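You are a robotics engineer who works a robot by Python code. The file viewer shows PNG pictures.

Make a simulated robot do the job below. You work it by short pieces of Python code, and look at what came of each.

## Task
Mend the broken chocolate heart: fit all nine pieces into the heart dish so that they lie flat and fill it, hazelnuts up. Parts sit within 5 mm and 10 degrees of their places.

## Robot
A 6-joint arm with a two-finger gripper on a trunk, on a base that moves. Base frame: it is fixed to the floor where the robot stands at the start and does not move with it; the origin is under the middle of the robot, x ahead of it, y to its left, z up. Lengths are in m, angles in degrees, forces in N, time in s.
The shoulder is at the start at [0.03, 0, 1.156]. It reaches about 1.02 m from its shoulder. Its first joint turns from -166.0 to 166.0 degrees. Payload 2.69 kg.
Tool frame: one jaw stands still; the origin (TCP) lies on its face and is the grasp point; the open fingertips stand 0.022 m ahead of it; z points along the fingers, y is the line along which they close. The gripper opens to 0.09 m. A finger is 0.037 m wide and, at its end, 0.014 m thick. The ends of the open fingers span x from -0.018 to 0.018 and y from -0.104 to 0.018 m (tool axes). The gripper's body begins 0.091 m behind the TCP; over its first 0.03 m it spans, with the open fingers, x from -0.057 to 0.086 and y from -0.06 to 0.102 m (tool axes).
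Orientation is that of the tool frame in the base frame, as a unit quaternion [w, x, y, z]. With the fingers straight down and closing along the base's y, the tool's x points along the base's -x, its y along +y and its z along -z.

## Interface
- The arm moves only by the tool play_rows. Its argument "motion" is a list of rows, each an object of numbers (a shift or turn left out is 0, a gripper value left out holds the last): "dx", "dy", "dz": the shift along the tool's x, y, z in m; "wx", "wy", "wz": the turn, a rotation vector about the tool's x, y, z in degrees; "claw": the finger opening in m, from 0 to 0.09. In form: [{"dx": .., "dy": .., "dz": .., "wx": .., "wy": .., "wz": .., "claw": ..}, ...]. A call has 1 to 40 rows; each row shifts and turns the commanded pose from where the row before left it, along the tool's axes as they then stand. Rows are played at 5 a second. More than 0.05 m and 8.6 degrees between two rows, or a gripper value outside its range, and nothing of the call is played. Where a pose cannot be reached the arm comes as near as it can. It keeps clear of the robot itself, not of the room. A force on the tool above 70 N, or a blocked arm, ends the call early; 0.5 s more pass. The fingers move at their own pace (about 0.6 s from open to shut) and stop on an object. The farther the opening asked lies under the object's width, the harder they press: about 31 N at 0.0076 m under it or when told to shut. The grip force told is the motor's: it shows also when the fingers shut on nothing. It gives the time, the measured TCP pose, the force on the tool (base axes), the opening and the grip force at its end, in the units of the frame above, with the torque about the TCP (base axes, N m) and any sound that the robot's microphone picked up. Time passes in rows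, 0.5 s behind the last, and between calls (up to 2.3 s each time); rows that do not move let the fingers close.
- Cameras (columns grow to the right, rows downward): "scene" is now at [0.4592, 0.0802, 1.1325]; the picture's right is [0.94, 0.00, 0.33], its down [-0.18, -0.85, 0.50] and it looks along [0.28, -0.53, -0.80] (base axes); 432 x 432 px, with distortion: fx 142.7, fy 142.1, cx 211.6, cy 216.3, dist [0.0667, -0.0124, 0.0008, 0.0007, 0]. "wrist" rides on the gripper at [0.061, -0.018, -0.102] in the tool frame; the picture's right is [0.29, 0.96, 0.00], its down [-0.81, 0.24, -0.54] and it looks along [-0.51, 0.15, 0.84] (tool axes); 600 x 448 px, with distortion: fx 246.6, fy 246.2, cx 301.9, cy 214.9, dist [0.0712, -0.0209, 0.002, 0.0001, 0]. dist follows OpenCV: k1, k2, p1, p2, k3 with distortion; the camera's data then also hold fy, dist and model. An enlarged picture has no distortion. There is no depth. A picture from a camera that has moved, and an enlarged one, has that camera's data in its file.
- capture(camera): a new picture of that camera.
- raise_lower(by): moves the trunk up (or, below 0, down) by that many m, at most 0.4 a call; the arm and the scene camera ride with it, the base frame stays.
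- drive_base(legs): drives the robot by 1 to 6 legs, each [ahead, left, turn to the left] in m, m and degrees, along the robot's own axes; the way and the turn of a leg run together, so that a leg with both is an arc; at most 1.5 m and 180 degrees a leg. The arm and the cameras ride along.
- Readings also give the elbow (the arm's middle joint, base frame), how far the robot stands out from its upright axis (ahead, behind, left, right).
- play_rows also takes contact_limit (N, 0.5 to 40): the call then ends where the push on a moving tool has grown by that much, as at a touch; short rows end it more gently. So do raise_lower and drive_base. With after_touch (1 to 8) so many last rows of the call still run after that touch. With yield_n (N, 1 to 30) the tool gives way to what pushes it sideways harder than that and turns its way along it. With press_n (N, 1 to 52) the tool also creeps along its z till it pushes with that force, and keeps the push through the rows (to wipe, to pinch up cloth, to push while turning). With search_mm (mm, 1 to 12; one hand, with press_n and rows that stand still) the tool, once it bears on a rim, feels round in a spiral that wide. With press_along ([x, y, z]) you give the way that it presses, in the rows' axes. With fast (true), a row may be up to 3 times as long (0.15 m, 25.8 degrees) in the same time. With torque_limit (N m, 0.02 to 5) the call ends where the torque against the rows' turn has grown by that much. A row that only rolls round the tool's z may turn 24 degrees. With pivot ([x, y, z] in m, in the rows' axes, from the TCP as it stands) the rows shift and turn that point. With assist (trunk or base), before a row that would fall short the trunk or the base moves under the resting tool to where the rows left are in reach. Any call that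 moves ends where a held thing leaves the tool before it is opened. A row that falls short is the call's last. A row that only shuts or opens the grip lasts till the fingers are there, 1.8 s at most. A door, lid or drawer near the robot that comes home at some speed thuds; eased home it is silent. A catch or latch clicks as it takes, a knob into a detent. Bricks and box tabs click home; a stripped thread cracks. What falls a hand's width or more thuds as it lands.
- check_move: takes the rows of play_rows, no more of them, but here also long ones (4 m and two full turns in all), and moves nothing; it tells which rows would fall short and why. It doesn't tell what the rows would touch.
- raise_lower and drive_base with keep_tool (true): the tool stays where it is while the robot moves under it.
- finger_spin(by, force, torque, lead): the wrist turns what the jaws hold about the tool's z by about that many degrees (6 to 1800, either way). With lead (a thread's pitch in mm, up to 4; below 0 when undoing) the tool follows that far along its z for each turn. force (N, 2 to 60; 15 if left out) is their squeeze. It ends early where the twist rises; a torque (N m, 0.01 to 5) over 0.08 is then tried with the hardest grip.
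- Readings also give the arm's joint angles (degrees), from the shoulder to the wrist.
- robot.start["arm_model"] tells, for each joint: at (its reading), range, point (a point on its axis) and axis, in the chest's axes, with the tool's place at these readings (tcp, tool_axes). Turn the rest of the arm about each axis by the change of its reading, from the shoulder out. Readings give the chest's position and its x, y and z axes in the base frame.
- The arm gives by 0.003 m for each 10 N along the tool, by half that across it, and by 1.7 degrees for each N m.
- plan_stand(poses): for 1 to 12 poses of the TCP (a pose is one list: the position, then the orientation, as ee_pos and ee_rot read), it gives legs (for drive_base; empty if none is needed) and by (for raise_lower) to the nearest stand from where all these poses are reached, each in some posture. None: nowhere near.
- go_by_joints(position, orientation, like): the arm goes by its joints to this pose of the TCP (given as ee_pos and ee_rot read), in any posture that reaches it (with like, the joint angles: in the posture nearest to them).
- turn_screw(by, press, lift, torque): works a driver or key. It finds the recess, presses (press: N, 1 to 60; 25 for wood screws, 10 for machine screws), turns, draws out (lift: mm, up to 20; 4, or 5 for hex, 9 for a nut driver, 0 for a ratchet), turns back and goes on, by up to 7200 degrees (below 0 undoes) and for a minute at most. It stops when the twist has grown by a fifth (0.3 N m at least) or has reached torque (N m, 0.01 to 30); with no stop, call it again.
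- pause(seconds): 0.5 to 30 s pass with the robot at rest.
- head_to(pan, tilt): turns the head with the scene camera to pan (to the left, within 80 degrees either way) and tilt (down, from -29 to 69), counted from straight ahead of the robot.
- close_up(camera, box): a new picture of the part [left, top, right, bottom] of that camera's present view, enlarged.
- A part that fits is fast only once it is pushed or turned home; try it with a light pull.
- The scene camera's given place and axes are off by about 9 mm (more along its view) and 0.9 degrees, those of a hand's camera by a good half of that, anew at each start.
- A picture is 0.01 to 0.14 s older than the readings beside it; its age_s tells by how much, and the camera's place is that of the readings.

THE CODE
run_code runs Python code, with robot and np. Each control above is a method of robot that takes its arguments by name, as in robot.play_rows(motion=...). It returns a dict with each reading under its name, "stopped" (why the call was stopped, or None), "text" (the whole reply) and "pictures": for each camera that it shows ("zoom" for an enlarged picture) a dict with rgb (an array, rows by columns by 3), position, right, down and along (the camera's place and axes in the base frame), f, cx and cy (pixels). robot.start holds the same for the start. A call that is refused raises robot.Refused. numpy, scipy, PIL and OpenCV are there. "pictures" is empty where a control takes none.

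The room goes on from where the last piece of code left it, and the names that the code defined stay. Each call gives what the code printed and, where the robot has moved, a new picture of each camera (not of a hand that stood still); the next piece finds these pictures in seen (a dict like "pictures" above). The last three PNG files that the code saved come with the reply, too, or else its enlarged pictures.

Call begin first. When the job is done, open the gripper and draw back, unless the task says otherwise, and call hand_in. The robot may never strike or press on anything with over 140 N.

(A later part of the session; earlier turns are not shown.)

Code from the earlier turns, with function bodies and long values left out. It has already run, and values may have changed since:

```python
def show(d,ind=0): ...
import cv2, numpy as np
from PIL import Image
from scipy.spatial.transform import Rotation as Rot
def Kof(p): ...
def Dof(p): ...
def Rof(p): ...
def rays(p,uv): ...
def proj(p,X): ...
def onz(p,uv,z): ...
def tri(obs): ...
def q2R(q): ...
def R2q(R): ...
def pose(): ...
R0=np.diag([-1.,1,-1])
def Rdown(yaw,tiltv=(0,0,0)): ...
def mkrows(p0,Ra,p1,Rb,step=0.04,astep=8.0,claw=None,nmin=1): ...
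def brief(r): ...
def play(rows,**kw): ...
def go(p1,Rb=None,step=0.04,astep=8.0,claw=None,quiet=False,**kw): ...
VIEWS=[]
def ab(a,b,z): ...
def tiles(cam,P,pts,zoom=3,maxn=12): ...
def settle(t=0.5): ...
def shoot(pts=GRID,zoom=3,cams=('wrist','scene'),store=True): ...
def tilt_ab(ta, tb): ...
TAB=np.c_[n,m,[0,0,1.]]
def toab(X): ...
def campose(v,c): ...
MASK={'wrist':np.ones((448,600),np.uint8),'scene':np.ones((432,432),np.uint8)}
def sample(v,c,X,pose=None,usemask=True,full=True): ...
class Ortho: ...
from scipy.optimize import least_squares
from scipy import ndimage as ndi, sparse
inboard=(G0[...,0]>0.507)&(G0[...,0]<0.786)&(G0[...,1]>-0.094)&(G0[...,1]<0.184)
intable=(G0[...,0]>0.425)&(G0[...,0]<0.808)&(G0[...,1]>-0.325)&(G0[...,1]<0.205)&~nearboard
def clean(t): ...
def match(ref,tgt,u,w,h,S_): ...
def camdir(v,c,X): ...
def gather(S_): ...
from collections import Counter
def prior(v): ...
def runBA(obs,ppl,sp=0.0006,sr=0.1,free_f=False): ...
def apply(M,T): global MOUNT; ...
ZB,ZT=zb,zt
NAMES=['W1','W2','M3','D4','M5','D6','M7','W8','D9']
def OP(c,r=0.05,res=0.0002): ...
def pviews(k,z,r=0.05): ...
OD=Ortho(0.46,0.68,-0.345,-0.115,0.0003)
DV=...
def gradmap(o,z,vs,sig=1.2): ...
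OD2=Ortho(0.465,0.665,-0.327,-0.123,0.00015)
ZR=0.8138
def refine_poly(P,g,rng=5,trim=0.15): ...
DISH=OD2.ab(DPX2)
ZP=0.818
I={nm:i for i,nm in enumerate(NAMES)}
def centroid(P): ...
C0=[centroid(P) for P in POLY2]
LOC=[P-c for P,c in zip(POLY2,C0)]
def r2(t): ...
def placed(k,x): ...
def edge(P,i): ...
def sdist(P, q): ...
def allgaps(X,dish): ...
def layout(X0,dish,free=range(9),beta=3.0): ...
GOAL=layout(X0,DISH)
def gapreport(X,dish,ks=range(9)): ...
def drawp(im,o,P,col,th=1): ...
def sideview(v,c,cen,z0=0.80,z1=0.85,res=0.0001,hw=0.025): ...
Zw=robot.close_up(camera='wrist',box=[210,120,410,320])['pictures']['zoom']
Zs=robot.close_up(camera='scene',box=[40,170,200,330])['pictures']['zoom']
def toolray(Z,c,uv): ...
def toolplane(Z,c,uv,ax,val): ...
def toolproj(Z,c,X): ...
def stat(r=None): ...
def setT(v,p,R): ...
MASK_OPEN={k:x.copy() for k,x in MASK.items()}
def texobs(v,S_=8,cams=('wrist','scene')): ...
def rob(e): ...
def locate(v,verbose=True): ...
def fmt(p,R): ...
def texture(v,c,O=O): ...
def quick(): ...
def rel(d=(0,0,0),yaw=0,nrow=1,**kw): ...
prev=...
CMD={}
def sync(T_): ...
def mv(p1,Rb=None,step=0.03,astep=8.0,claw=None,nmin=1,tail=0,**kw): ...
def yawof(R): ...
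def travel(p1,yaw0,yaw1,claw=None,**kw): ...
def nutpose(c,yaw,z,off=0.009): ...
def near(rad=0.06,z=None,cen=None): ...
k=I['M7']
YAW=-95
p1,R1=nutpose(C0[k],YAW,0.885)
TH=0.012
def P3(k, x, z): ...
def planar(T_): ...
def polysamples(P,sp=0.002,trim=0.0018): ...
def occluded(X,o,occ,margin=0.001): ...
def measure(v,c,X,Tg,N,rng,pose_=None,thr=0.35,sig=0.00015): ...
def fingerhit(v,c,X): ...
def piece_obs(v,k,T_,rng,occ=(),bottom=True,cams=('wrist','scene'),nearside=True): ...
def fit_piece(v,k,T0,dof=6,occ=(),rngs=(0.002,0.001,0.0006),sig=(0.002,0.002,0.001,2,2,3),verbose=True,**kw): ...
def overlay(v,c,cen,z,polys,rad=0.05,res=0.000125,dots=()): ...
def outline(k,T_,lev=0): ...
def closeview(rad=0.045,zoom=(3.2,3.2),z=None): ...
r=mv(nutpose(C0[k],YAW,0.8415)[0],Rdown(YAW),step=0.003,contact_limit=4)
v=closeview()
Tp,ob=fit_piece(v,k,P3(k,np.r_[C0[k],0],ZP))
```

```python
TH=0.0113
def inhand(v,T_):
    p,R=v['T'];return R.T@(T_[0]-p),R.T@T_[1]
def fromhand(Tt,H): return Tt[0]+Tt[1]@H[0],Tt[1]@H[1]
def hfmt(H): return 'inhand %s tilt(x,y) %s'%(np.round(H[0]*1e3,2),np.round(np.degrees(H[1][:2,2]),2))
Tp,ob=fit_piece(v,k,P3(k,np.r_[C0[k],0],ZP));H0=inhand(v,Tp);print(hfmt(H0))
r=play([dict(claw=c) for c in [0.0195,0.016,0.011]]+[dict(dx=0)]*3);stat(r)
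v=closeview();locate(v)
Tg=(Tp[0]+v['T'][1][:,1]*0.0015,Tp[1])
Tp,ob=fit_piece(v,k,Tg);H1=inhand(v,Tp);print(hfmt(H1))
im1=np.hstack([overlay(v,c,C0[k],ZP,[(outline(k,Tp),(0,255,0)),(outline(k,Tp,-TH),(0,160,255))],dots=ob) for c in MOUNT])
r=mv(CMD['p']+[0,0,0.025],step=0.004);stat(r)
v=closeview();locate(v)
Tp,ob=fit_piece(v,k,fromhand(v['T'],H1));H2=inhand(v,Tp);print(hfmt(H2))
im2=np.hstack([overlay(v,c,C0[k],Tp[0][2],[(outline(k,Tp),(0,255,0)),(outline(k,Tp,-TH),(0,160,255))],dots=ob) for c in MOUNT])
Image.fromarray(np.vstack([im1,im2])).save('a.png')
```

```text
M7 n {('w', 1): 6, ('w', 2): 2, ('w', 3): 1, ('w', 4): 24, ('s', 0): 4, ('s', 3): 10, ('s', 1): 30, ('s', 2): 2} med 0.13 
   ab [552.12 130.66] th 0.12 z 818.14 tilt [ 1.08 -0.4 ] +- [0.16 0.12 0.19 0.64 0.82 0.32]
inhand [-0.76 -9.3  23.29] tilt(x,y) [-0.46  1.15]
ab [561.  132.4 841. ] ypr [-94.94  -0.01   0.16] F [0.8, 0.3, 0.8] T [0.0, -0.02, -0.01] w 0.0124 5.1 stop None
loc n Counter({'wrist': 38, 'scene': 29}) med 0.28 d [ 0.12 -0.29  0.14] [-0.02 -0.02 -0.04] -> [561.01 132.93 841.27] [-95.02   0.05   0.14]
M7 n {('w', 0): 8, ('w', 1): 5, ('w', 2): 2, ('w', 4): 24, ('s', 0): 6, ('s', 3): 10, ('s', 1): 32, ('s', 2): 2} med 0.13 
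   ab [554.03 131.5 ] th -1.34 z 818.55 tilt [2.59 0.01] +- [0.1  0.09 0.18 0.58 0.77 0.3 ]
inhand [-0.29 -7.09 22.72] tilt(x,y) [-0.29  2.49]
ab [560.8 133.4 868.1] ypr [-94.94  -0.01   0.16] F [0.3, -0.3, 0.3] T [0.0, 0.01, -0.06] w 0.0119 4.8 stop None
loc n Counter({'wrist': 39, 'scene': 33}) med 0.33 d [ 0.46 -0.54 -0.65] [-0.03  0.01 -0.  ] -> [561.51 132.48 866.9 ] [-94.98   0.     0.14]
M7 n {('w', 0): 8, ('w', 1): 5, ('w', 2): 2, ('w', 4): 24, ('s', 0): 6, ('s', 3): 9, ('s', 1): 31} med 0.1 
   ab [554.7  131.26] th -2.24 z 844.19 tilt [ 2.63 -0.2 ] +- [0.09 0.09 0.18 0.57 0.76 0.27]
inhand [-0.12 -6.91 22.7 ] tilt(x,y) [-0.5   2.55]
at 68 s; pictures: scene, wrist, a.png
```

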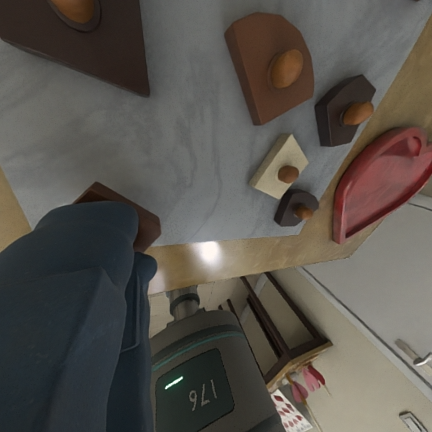

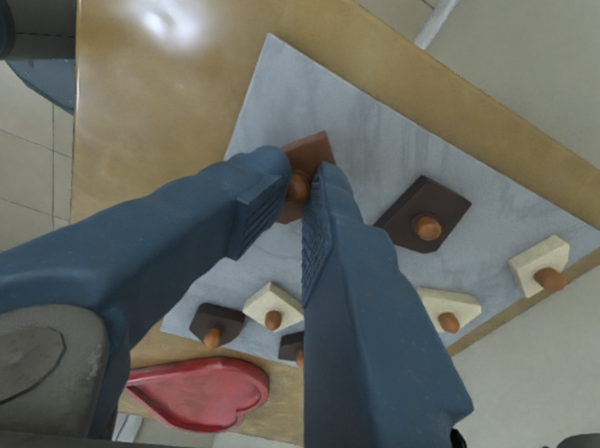

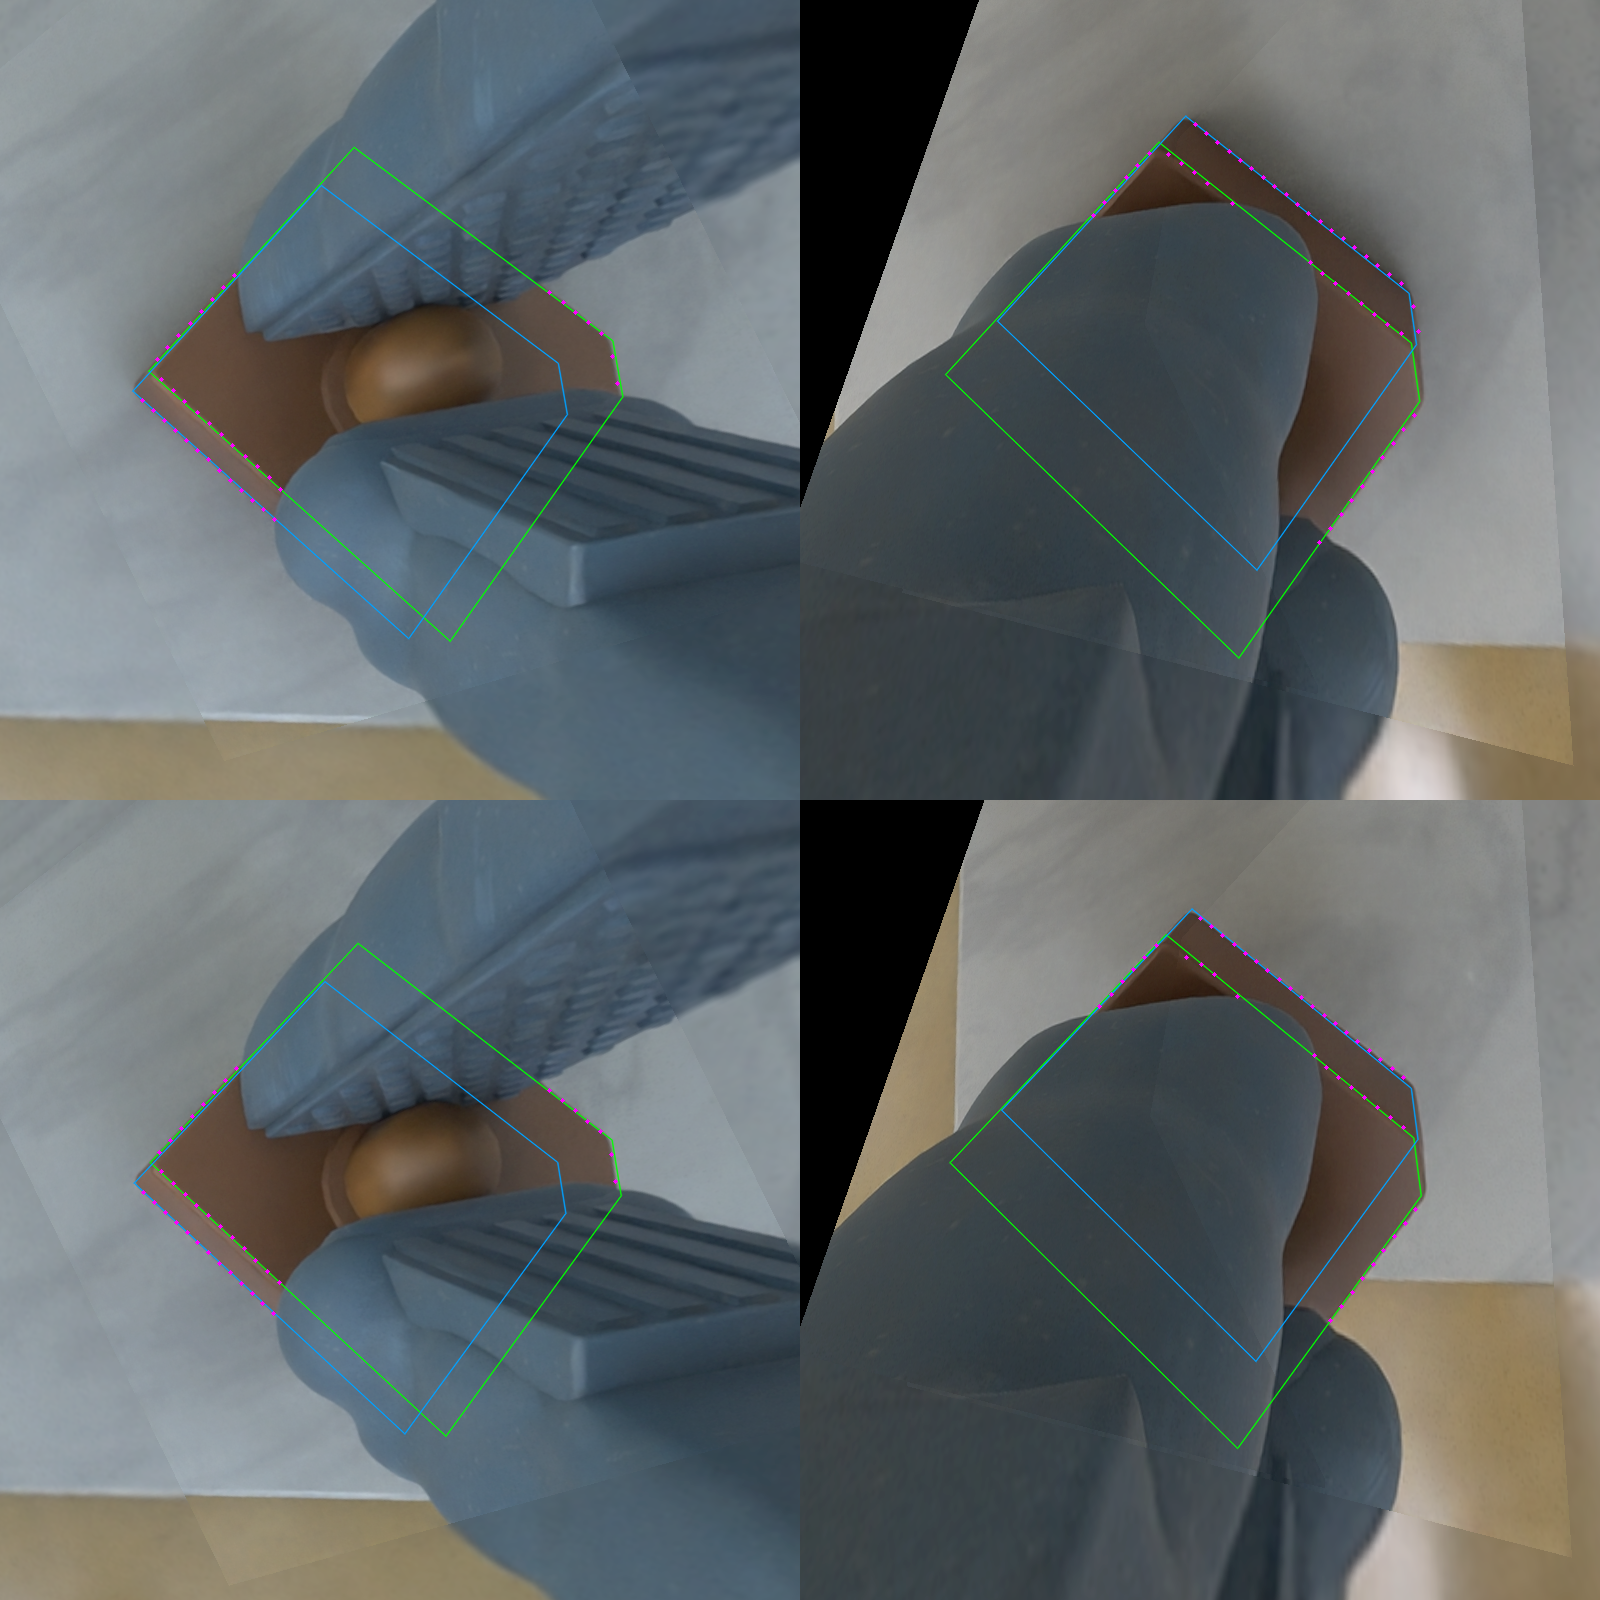

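```python
g=gradmap(OD2,ZR,DV,1.6)
OPX=np.array([(598,1250),(135,685),(72,577),(45,455),(57,332),(106,216),(190,123),(300,61),(422,35),(549,47),(663,100),(714,143),(775,108),(895,82),(1020,95),(1134,145),(1226,228),(1288,337),(1314,461),(1301,586),(1251,701),(1170,790)],float)
OPX=refine_poly(refine_poly(OPX,g,4),g,2);DOUT=OD2.ab(OPX)
print(np.round(sdist(DISH,DOUT)*1e3,1))
DT=(np.array([0,0,ZR]),TAB.copy())
def dish_obs(v,rng,occ=()):
    out=[]
    for c in MOUNT:
        if c not in v: continue
        o,Rc=campose(v,c);ol=(o-DT[0])@DT[1]
        for P,sg_ in [(DISH,-1),(DOUT,1)]:
            pts,tg,nr,ei=polysamples(P,0.003);nr=nr*sg_
            dd=ol-pts;app=(dd*nr).sum(1)/ol[2]
            sel=(np.linalg.norm(dd[:,:2],axis=1)/ol[2]<1.7)&((app<0.02) if sg_>0 else ((app<0.02)|(app>0.15)))
            if not sel.any(): continue
            X=DT[0]+pts[sel]@DT[1].T;N=nr[sel]@DT[1].T
            s,good,gs=measure(v,c,X,tg[sel]@DT[1].T,N,rng,thr=0.12,sig=0.0002)
            good&=~fingerhit(v,c,X)&~occluded(X,o,occ,0.002)
            for i in np.where(good)[0]:
                d=(X[i]+s[i]*N[i]-o);out.append((c,(d/np.linalg.norm(d))@Rc,X[i],N[i],sg_,s[i],app[sel][i]))
    return out
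def locate2(v,occf=lambda T_:(),usetex=True,verbose=True):
    p0,Ra=prior(v);setT(v,p0,Ra);tob=texobs(v) if usetex else [];v['texobs']=tob
    x=np.zeros(6);mk=lambda x:(p0+x[:3],Rot.from_rotvec(x[3:]).as_matrix()@Ra)
    def hit(ob,x):
        if not ob: return np.zeros((0,3))
        mo=np.array([MOUNT[b[0]][0] for b in ob]);D=np.array([MOUNT[b[0]][1]@b[1] for b in ob]);X=np.array([b[2] for b in ob])
        p,R=mk(x);o=p+mo@R.T;d=D@R.T
        return o+d*((X[:,2]-o[:,2])/d[:,2])[:,None]-X
    for rng in (0.0015,0.0008):
        eob=dish_obs(v,rng,occf(v['T']));N=np.array([b[3] for b in eob])
        s=least_squares(lambda x:np.r_[rob(hit(tob,x)[:,:2].ravel()/0.0003)*0.6,rob((hit(eob,x)*N).sum(1)/0.0002)*0.6,x[:3]/0.0005,x[3:]/np.radians(0.07)],x,x_scale=1e-3);x=s.x
        setT(v,*mk(x))
    v['eob']=eob
    if verbose:
        e=(hit(eob,x)*N).sum(1)*1e3;te=hit(tob,x)
        print('loc2 tex',len(tob),'mean',np.round(toab(np.median(te,0))[:2]*1e3,2) if tob else None,'edges',len(eob),'med',np.round(np.median(np.abs(e)),2),{(c[0],sg_):np.round(np.median([q for q,b in zip(e,eob) if b[0]==c and b[4]==sg_] or [np.nan]),2).item() for c in MOUNT for sg_ in(-1,1)},'d',np.round(toab(x[:3])*1e3,2),'->',fmt(*v['T']))
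    return v['T']
def dishlines(): return [(DT[0]+np.c_[P,np.zeros(len(P))]@DT[1].T,(255,255,0)) for P in (DISH,DOUT)]
def toolfor(k,x,z,H,level=0.0):
    """tool pose, fingers straight down (or leaned by the share 'level' of the piece's tilt), that puts the piece at planar pose x with its top at z"""
    Tw=P3(k,x,z);R=Tw[1]@H[1].T
    Rv=Rdown(yawof(R));R=Rot.from_rotvec(Rot.from_matrix(R@Rv.T).as_rotvec()*level).as_matrix()@Rv
    return Tw[0]-R@(H[0]+H[1]@[0,0,-0.006])-[0,0,0.006],R
PLACED={}
def occs(skip=None): return [(kd,LOC[j],T_) for j,T_ in PLACED.items() if j!=skip for kd in('body','nut')]
def heldocc(k,H): return lambda Tt:[('body',LOC[k],fromhand(Tt,H))]+occs()
H=H2;sync(v['T'])
mv(CMD['p']+[0,0,0.025],Rdown(YAW),step=0.01)
pT,RT=toolfor(k,GOAL[k],0.830,H);y1=yawof(RT);print(y1)
travel(pT+[0,0,0.04],YAW,y1,step=0.02,astep=6)
r=mv(pT,RT,step=0.005,contact_limit=4);stat(r)
v=closeview(0.07,(2.5,2.5));locate(v);locate2(v,heldocc(k,H));print('want',fmt(pT,RT))
Tp,ob=fit_piece(v,k,fromhand(v['T'],H));H=inhand(v,Tp);print(hfmt(H),'goal',GOAL[k,:2]*1e3,np.degrees(GOAL[k,2]))
Image.fromarray(np.hstack([overlay(v,c,GOAL[k],ZR,dishlines()+[(outline(k,Tp),(0,255,0)),(outline(k,Tp,-TH),(0,160,255))],dots=ob,rad=0.06,res=0.00015) for c in MOUNT])).save('a.png')
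```

```text
[12.4  9.3  9.5  9.4  9.5  9.4  9.6  9.4  9.4  9.3  9.1  8.5  9.3  9.1  8.8  9.1  8.8  8.8  8.9  8.3  8.3  8.8]
-12.406988274474383
ab [ 521.7 -214.1  851.4] ypr [-12.63   0.11   0.01] F [-1.1, -0.3, 0.5] T [0.02, -0.02, 0.01] w 0.0119 4.2 stop None
loc n Counter({'wrist': 73, 'scene': 6}) med 0.16 d [-0.33  0.26  0.69] [-0.04  0.03 -0.  ] -> [ 521.06 -214.06  852.23] [-12.67   0.11  -0.06]
loc2 tex 79 mean [-0.12 -0.05] edges 304 med 0.24 {('w', -1): -0.16, ('w', 1): -0.35, ('s', -1): -0.1, ('s', 1): -0.06} d [-0.43  0.22  0.58] -> [ 520.96 -214.1   852.11] [-12.72   0.14  -0.04]
want [ 521.06 -213.32  852.7 ] [-12.41   0.    -0.  ]
M7 n {('w', 0): 8, ('w', 1): 5, ('w', 2): 2, ('w', 4): 24, ('s', 0): 6, ('s', 3): 9, ('s', 1): 33, ('s', 2): 2} med 0.08 
   ab [ 520.96 -220.96] th 80.38 z 828.92 tilt [-0.67  0.99] +- [0.08 0.09 0.18 0.67 0.61 0.25]
inhand [ 0.19 -6.82 23.2 ] tilt(x,y) [0.77 0.94] goal [ 521.4154 -220.4967] 80.30671844184783
at 76 s; pictures: scene, wrist, a.png
```

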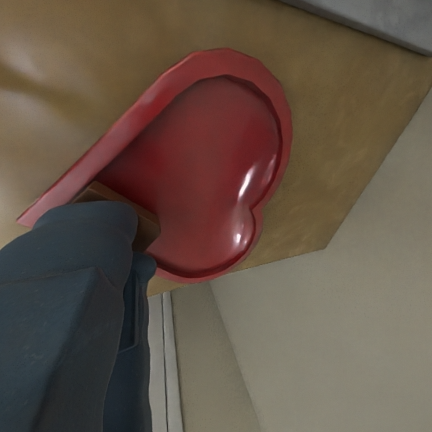

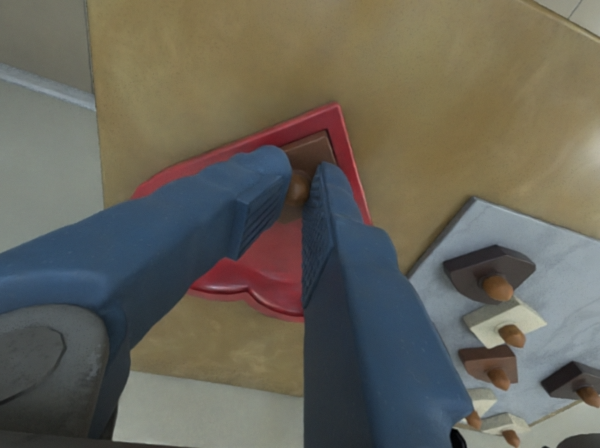

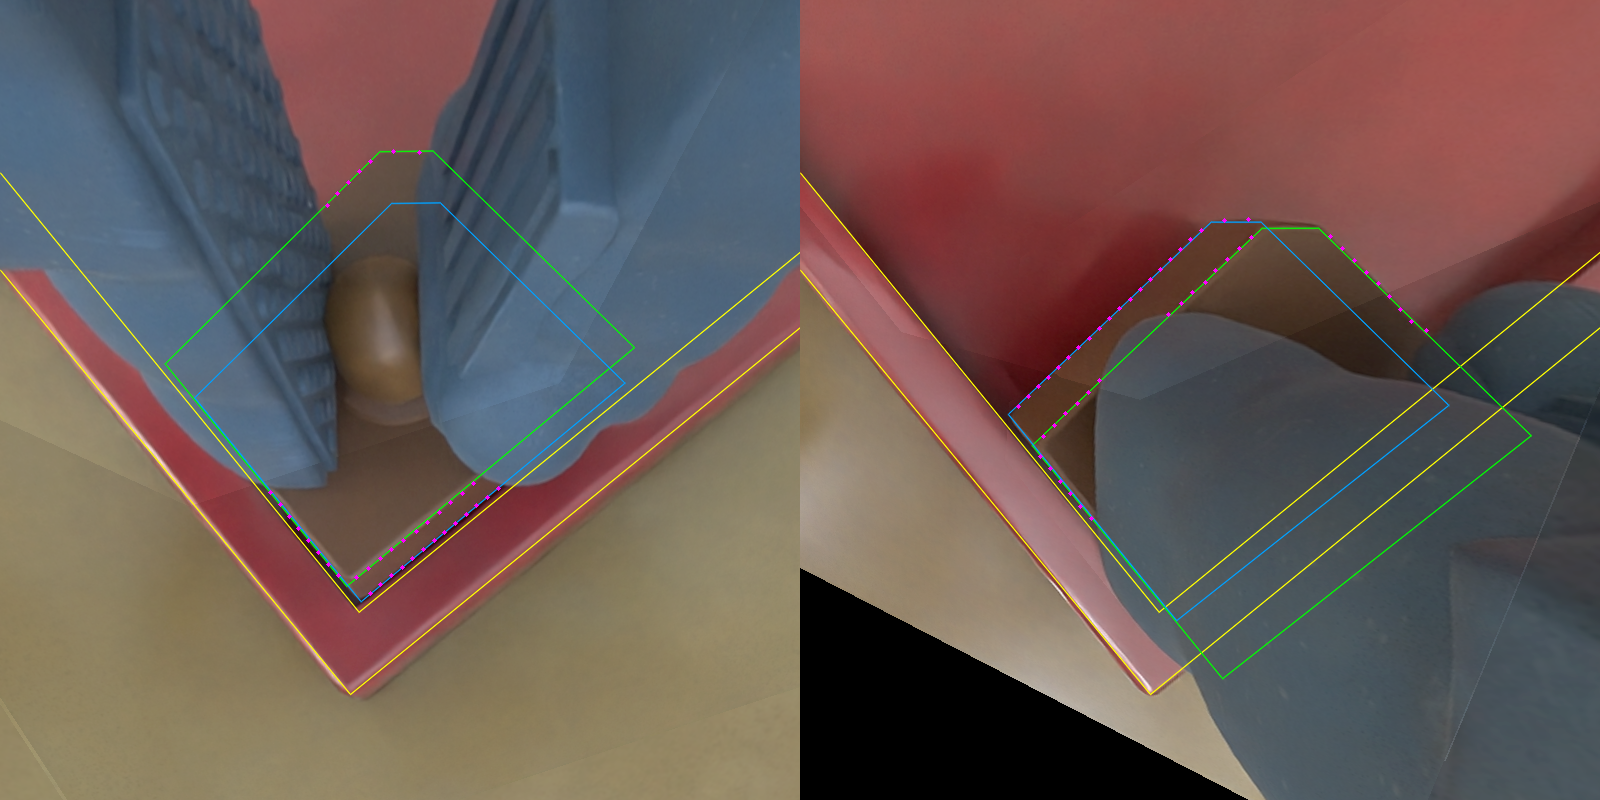

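```python
Xc=ab(0.497,-0.2145,ZR);uv=proj(v['wrist'],Xc)[0]
Z=robot.close_up(camera='wrist',box=[uv[0]-50,uv[1]-37,uv[0]+50,uv[1]+38])['pictures']['zoom'];v['wrist_t'].append(Z)
a_=overlay(v,'wrist',(0.499,-0.217),ZR,[],rad=0.022,res=0.00005);b_=overlay(v,'wrist',(0.499,-0.217),ZR,dishlines()+[(outline(k,Tp,-TH),(0,160,255))],rad=0.022,res=0.00005)
Image.fromarray(np.hstack([a_,b_])).save('a.png')
# inner-edge offsets in the survey views, against the viewing slope
rows=[]
for i,c in DV:
    u={kk:VIEWS[i][kk] for kk in (c,c+'_t',c+'_pose','w')}
    o,Rc=campose(u,c);ol=(o-DT[0])@DT[1];pts,tg,nr,ei=polysamples(DISH,0.003);nr=-nr
    app=((ol-pts)*nr).sum(1)/ol[2];X=DT[0]+pts@DT[1].T
    s,good,gs=measure(u,c,X,tg@DT[1].T,nr@DT[1].T,0.0012,thr=0.12,sig=0.0002);good&=~fingerhit(u,c,X)
    rows+=[(a,b,e) for a,b,e in zip(app[good],s[good],ei[good])]
rows=np.array(rows)
for lo,hi in [(-2,-0.4),(-0.4,-0.15),(-0.15,-0.03),(-0.03,0.03),(0.03,0.1),(0.1,0.25),(0.25,0.5),(0.5,2)]:
    q=rows[(rows[:,0]>lo)&(rows[:,0]<=hi)];print(lo,hi,len(q),np.round(np.percentile(q[:,1],[25,50,75])*1e3,2) if len(q) else '')
print([(int(e),np.round(np.median(rows[(rows[:,2]==e)&(rows[:,0]<0.0),1])*1e3,2).item()) for e in range(22) if ((rows[:,2]==e)&(rows[:,0]<0.0)).any()])
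```

```text
-2 -0.4 51 [0.15 0.3  0.42]
-0.4 -0.15 105 [-0.05  0.1   0.25]
-0.15 -0.03 108 [-0.05 -0.    0.15]
-0.03 0.03 100 [-0.    0.05  0.25]
0.03 0.1 63 [-0.    0.15  0.25]
0.1 0.25 252 [-0.1  0.1  0.3]
0.25 0.5 378 [-0.2  -0.    0.15]
0.5 2 236 [-0.36 -0.15  0.05]
[(0, 0.05), (1, 0.07), (2, 0.05), (3, 0.02), (4, 0.1), (5, 0.37), (6, 0.45), (7, 0.5), (9, 0.25), (10, 0.3), (11, 0.17), (12, 0.25)]
at 76 s; pictures: a.png
```

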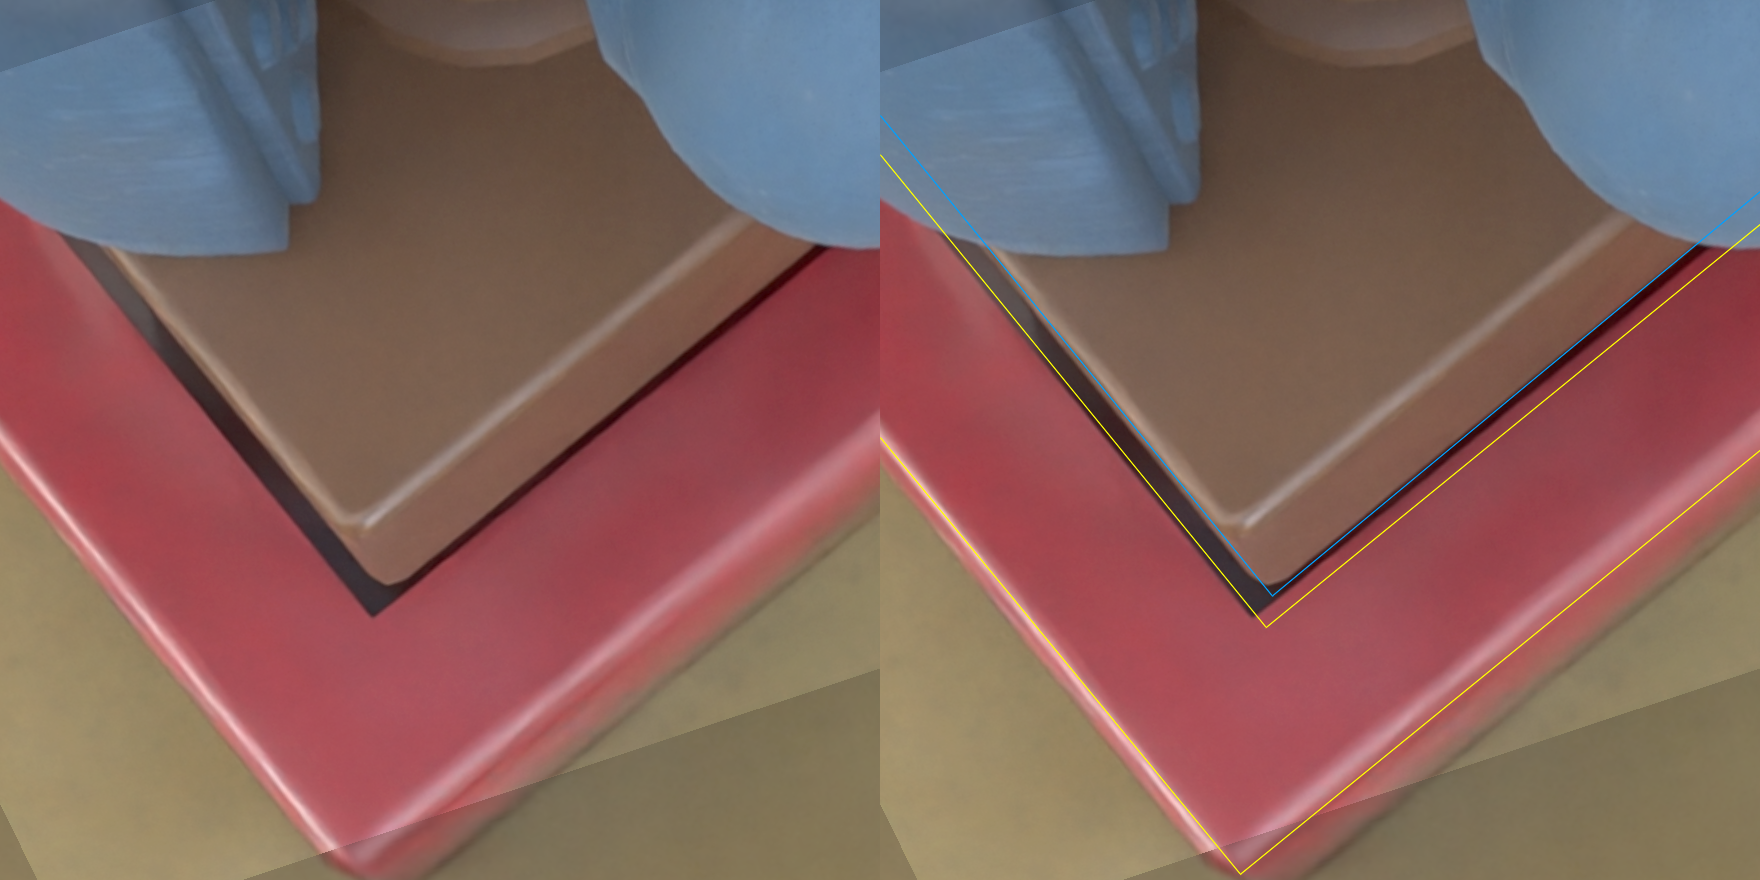

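```python
vhover=v;sync(v['T']);CMD['yaw']=y1
DGRID=np.array([ab(a,b,ZR) for a in np.arange(0.475,0.67,0.01) for b in np.arange(-0.325,-0.12,0.01) if sdist(DOUT,np.array([[a,b]]))[0]<0.015])
DVIEWS=[]
mv(CMD['p']+[0,0,0.05],step=0.01)
for pos,yw in [(ab(0.62,-0.28,0.93),-15),(ab(0.62,-0.19,0.93),-15),(ab(0.56,-0.24,0.93),75)]:
    travel(pos,CMD['yaw'],yw,step=0.02,astep=6)
    u=shoot(pts=DGRID,zoom=3,store=False);locate(u);DVIEWS.append(u);sync(u['T'])
ims=[OD.img(u,c,ZR)[0] for c in MOUNT for u in DVIEWS]
Image.fromarray(np.vstack([np.hstack(ims[:3]),np.hstack(ims[3:])])).resize((1840,1173)).save('a.png')
```

```text
STOP stopped in row 7: the held thing left the tool; the commanded pose is now the measured one
loc n Counter({'scene': 69, 'wrist': 22}) med 0.21 d [ 0.42 -0.26  1.2 ] [ 0.01  0.09 -0.01] -> [ 600.8  -265.88  925.38] [-14.26   0.28  -0.09]
loc n Counter({'scene': 54, 'wrist': 44}) med 0.27 d [-0.2  -0.27  0.58] [ 0.04  0.07 -0.03] -> [ 620.06 -190.58  930.16] [-14.76  -0.14  -0.16]
loc n Counter({'scene': 68, 'wrist': 63}) med 0.33 d [ 0.15 -0.08 -0.08] [ 0.14  0.01 -0.01] -> [ 559.34 -238.47  929.03] [74.64  0.09  0.4 ]
at 86 s; pictures: scene, wrist, a.png
```

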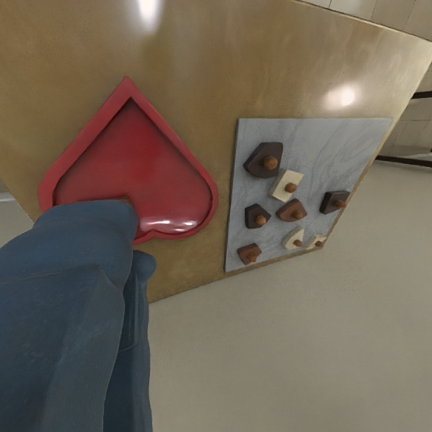

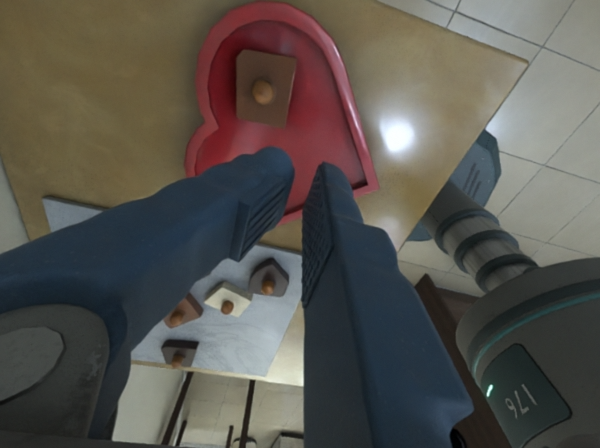

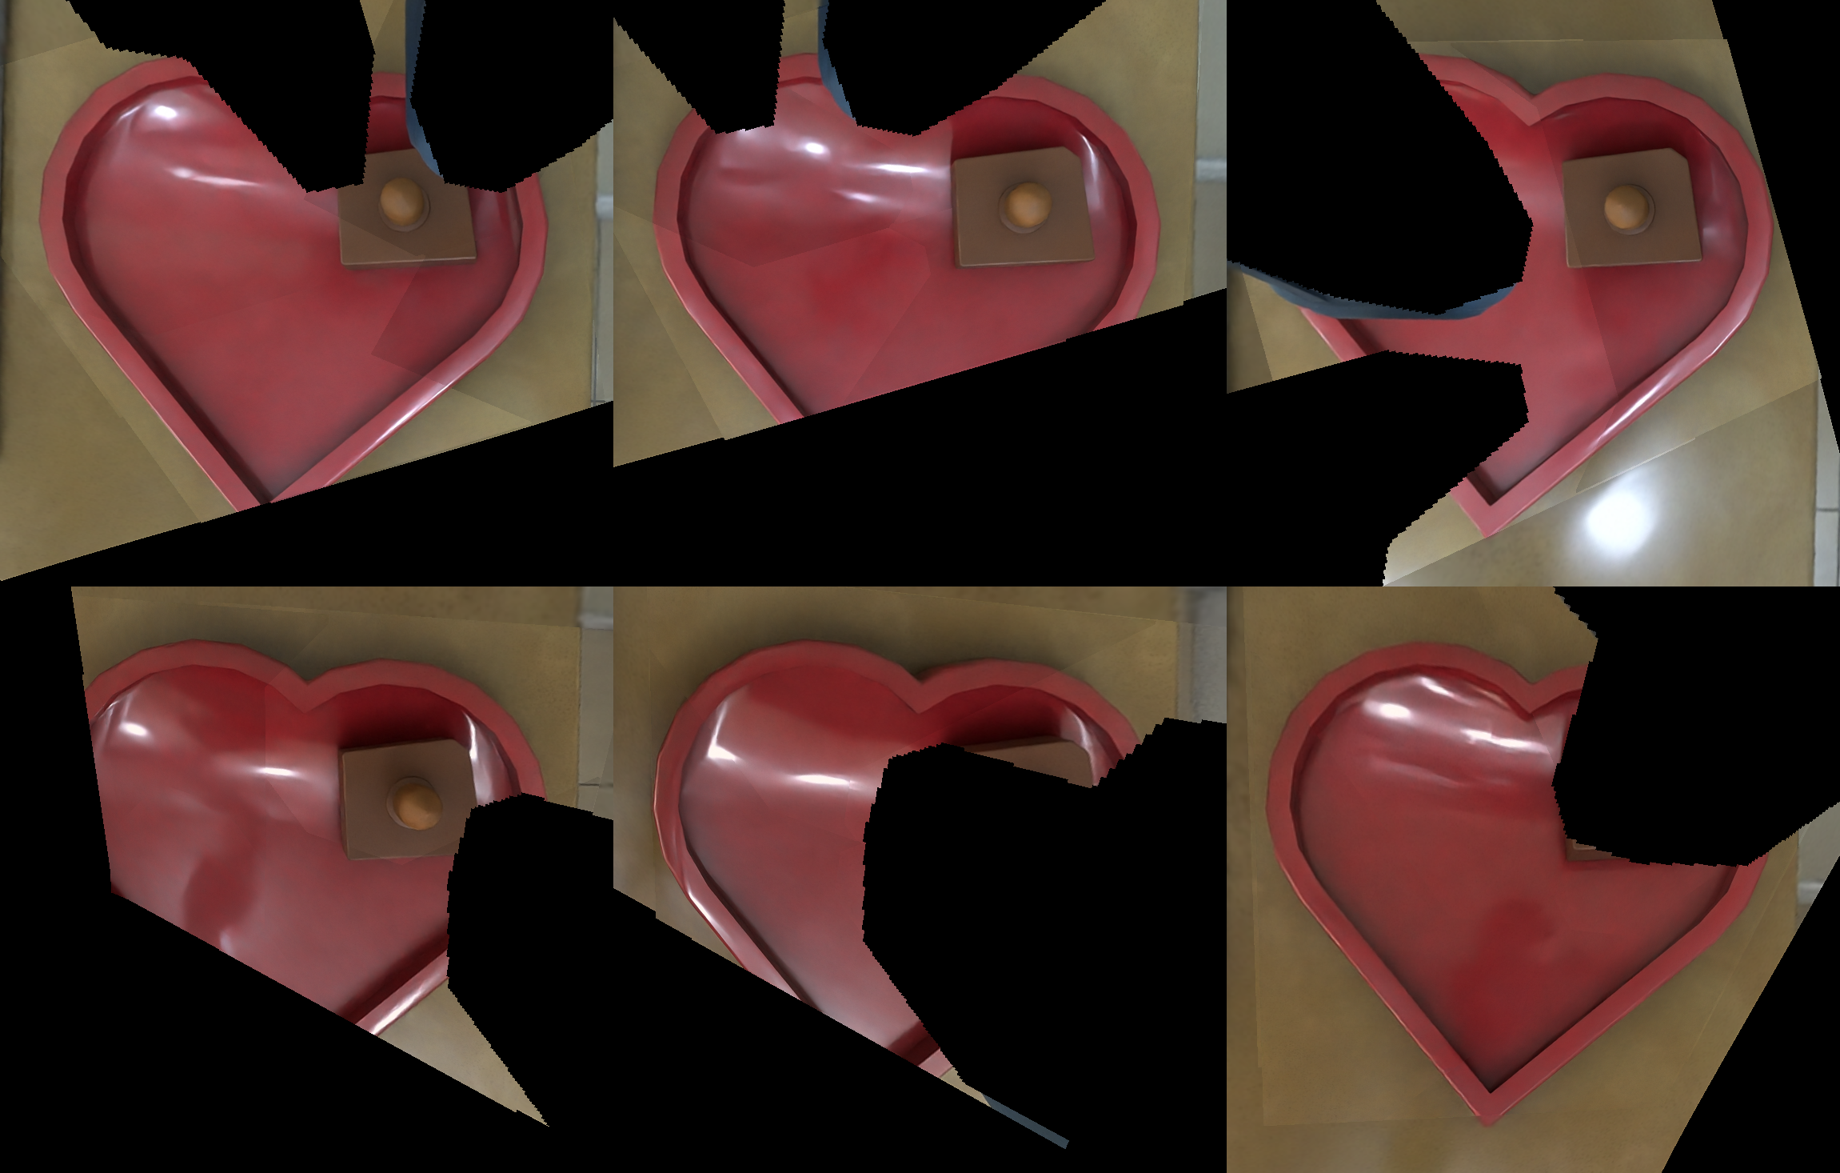

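```python
class Halt(Exception): pass
_mv=mv
def mv(*a,ok_stop=False,**kw):
    r=_mv(*a,**kw)
    if r['stopped'] and not ok_stop: raise Halt(r['stopped'])
    return r
o1,d1=toolray(Zw,'wrist',np.array([(313,166)])/2);o2,d2=toolray(Zs,'scene',np.array([(572,570)])/2)
Mx=np.array([-1,1,1]);o2=o2*Mx;d2=d2*Mx
s=np.linalg.lstsq(np.c_[d1[0],-d2[0]],o2-o1,rcond=None)[0];print((o1+s[0]*d1[0])*1e3,(o2+s[1]*d2[0])*1e3,'radius',94/2/Zw['f']*s[0]*1e3,56/2/Zs['f']*s[1]*1e3)
# mirrored stereo pictures of the jaws on the end plane
def toolimg(Z,c,x,mir=1):
    y,z=np.meshgrid(np.arange(-0.06,0.03,0.0001),np.arange(-0.04,0.035,0.0001))
    X=np.stack([np.full_like(y,x*mir),y,z],-1);C=(X-MOUNT[c][0])@MOUNT[c][1]
    im=cv2.remap(Z['rgb'],(C[...,0]/C[...,2]*Z['f']+Z['cx']).astype(np.float32),(C[...,1]/C[...,2]*Z['f']+Z['cy']).astype(np.float32),cv2.INTER_CUBIC)
    im=(255*(im/255.)**0.6).astype(np.uint8)
    for zz in [0,0.01,0.022]: cv2.line(im,(0,int((zz+0.04)*1e4)),(900,int((zz+0.04)*1e4)),(255,255,0),1)
    for yy in [0,-0.024]: cv2.line(im,(int((yy+0.06)*1e4),0),(int((yy+0.06)*1e4),750),(255,255,0),1)
    return im
Image.fromarray(np.hstack([toolimg(Zw,'wrist',0.0165),toolimg(Zs,'scene',0.0165,-1)])).save('a.png')
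k=I['M7']
for th in [np.radians(37)]:
    c7=OD.ab(np.array([1024-613,208])*1.25);print(c7)
    Tm,ob=fit_piece(DVIEWS,k,P3(k,np.r_[c7,th],0.815),rngs=(0.004,0.002,0.001,0.0006),sig=(0.005,0.005,0.003,1,1,10))
Image.fromarray(np.hstack([overlay(u,'wrist',c7,Tm[0][2],[(outline(k,Tm),(0,255,0))],rad=0.04) for u in DVIEWS[1:]])).save('b.png')
```

```text
[ 14.2729 -34.1635   7.3796] [ 16.2385 -33.8958   8.2035] radius 9.466761416062395 6.864571361253085
[ 0.602  -0.2691]
M7 n {('w', 0): 50, ('w', 1): 48, ('w', 3): 47, ('w', 4): 51, ('s', 2): 4, ('s', 3): 19, ('s', 4): 28, ('s', 0): 29, ('s', 1): 57, ('w', 2): 4} med 0.16 
   ab [ 600.74 -267.04] th 43.54 z 820.05 tilt [-0.19 -0.13] +- [0.05 0.05 0.11 0.39 0.43 0.13]
at 86 s; pictures: a.png, b.png
```

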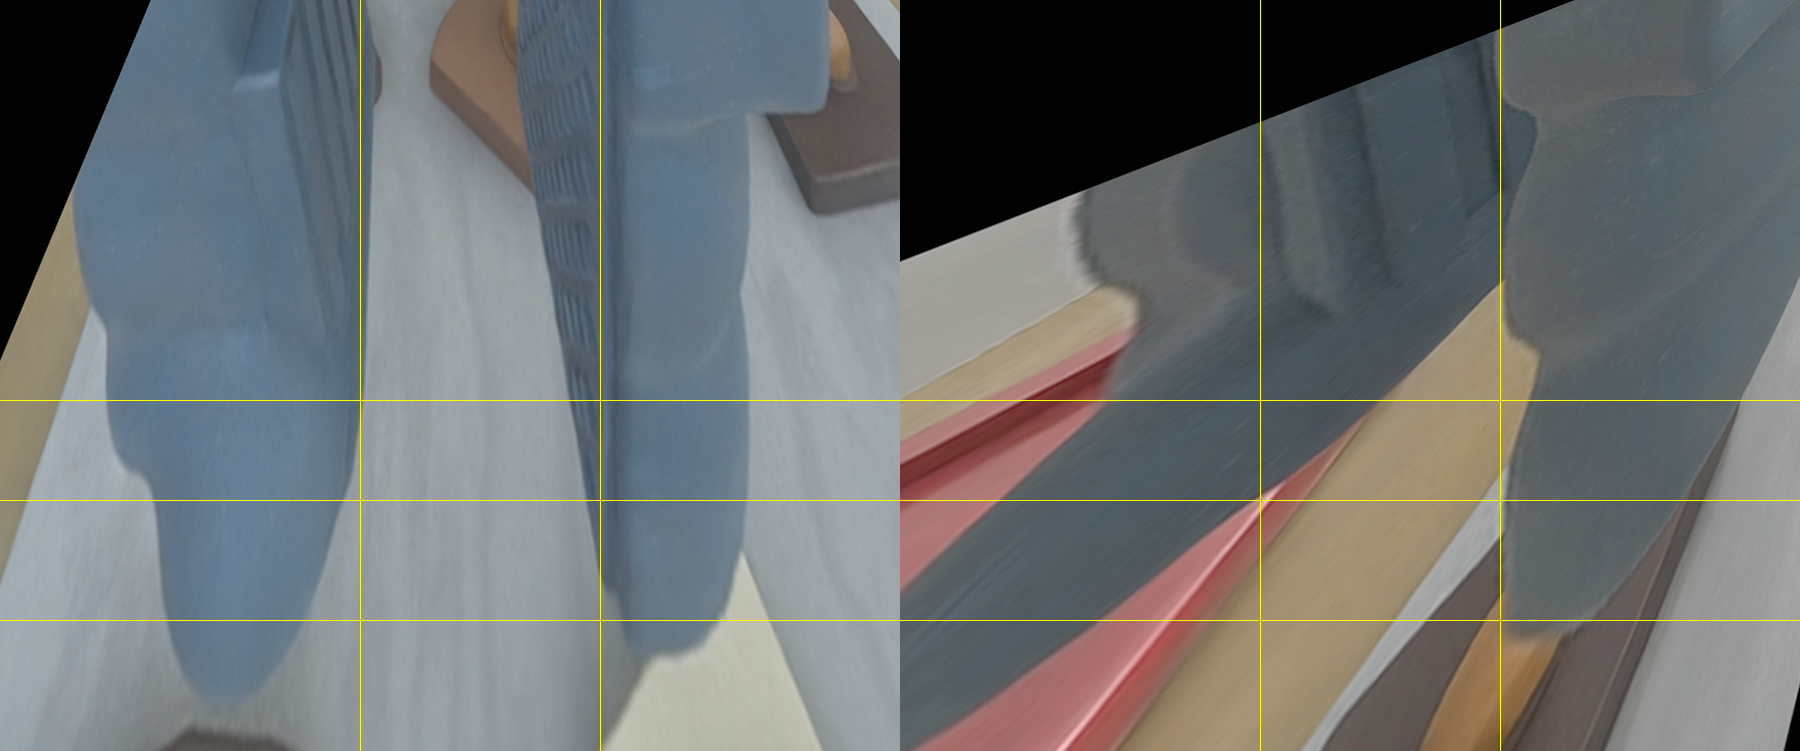

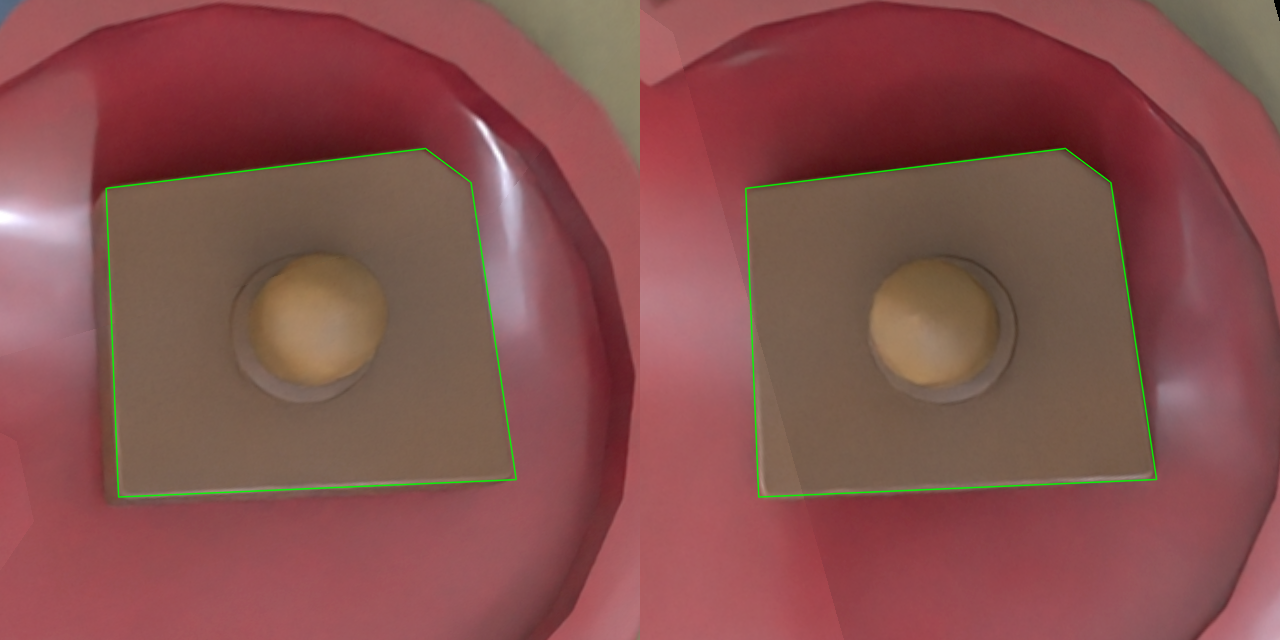

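```python
PLACED={k:Tm};ZD=0.820
def heart(x):
    a0,b0,t,cx,r,ph0,dph,tipy,ny=x
    an=ph0+dph*np.arange(10);L=np.c_[r*np.sin(an),cx+r*np.cos(an)]
    P=np.vstack([[tipy,0],L,[ny,0],(L*[1,-1])[::-1]])
    return P@r2(t).T+[a0,b0]
s=least_squares(lambda x:(heart(x)-DISH).ravel(),[0.6,-0.225,-0.1,0.036,0.05,-0.6,0.31,-0.11,0.035]);HX=s.x
print(HX,np.round(np.linalg.norm(heart(HX)-DISH,axis=1)*1e3,2))
def inner_obs(vs,P,z,rng,occ=()):
    out=[]
    for u in vs:
        for c in MOUNT:
            if c not in u: continue
            o,Rc=campose(u,c);pts,tg,nr,ei=polysamples(P,0.002);nr=-nr;pts[:,2]=z
            X=pts@TAB.T;dd=toab(o)-pts;app=(dd*nr).sum(1)/dd[:,2]
            s,good,gs=measure(u,c,X,tg@TAB.T,nr@TAB.T,rng,thr=0.15,sig=0.00015)
            good&=~fingerhit(u,c,X)&~occluded(X,o,occ,0.002)&((app<0.0)|(app>0.25))&(np.linalg.norm(dd[:,:2],axis=1)/dd[:,2]<1.3)
            for i in np.where(good)[0]: out.append((toab(o),pts[i]+s[i]*nr[i]-toab(o),ei[i],app[i],u[c]['f']/np.linalg.norm(dd[i])))
    return out
def fit_heart(vs,HX,z,occ=(),free=range(10),rngs=(0.0012,0.0007)):
    y=np.r_[HX,z];free=list(free)
    for rng in rngs:
        ob=inner_obs(vs,heart(y[:9]),y[9],rng,occ);o,d,ei,app,sc=[np.array([b[i] for b in ob]) for i in range(5)]
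        def err(y):
            P=heart(y[:9]);a=P[ei];e=P[(ei+1)%22]-a;q=(o+d*((y[9]-o[:,2])/d[:,2])[:,None])[:,:2]-a
            return (e[:,0]*q[:,1]-e[:,1]*q[:,0])/np.linalg.norm(e,axis=1)
        def mk(w): yy=y.copy();yy[free]=w;return yy
        s=least_squares(lambda w:rob(err(mk(w))/0.00015)*np.sqrt(sc/1000),y[free],x_scale=1e-3);y=mk(s.x)
    e=err(y);print('n',len(e),'med',np.round(np.median(np.abs(e))*1e3,3),y,'near/far',np.round([np.median(e[app<0])*1e3,np.median(e[app>0])*1e3],2))
    print('  per edge',np.round([np.median(e[ei==j])*1e3 if (ei==j).any() else np.nan for j in range(22)],2))
    return y
yA=fit_heart([VIEWS[i] for i in (0,2,3,4,5,9)],HX,ZR);yB=fit_heart(DVIEWS,HX,ZR,occs())
print(np.round((heart(yB[:9])-heart(yA[:9])).T*1e3,2));print(np.round(sdist(DISH,heart(yB[:9]))*1e3,2))
```

```text
[ 0.5966 -0.2253 -0.1009  0.0359  0.0507 -0.782   0.314  -0.1075  0.036 ] [0.22 0.25 0.5  0.19 0.24 0.28 0.1  0.09 0.08 0.21 0.11 0.11 0.3  0.24 0.74 0.28 0.11 0.13 0.38 0.14 0.34 0.25]
n 1518 med 0.107 [ 0.5965 -0.225  -0.1023  0.0356  0.0507 -0.7824  0.3135 -0.1071  0.0359  0.8144] near/far [-0.  0.]
  per edge [ 0.05  0.02  0.03 -0.05 -0.15 -0.2  -0.15  0.07  0.04 -0.    0.05 -0.1  -0.11 -0.05 -0.    0.05  0.05  0.   -0.04 -0.09  0.    0.04]
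n 525 med 0.062 [ 0.5967 -0.225  -0.1018  0.0356  0.0505 -0.7837  0.314  -0.1072  0.0357  0.8151] near/far [ 0. -0.]
  per edge [-0.   -0.    0.06  0.01 -0.04 -0.02 -0.14  0.1  -0.07 -0.75  0.03 -0.03 -0.05 -0.01  0.04  0.04  0.04 -0.06 -0.11 -0.36  0.05  0.01]
[[ 0.2   0.23  0.21  0.2   0.19  0.18  0.17  0.15  0.12  0.08  0.04  0.01  0.08  0.14  0.19  0.24  0.27  0.29  0.3   0.31  0.32  0.33]
 [-0.1  -0.22 -0.21 -0.19 -0.19 -0.18 -0.18 -0.19 -0.18 -0.17 -0.14 -0.01  0.12  0.14  0.14  0.14  0.12  0.1   0.09  0.08  0.07  0.07]]
[-0.16 -0.27 -0.11 -0.2  -0.02 -0.02  0.05 -0.02 -0.04  0.05 -0.14 -0.27  0.17  0.09 -0.05 -0.03 -0.35 -0.55 -0.52 -0.88 -1.03 -0.47]
at 86 s; pictures: none, as the robot has not moved
```

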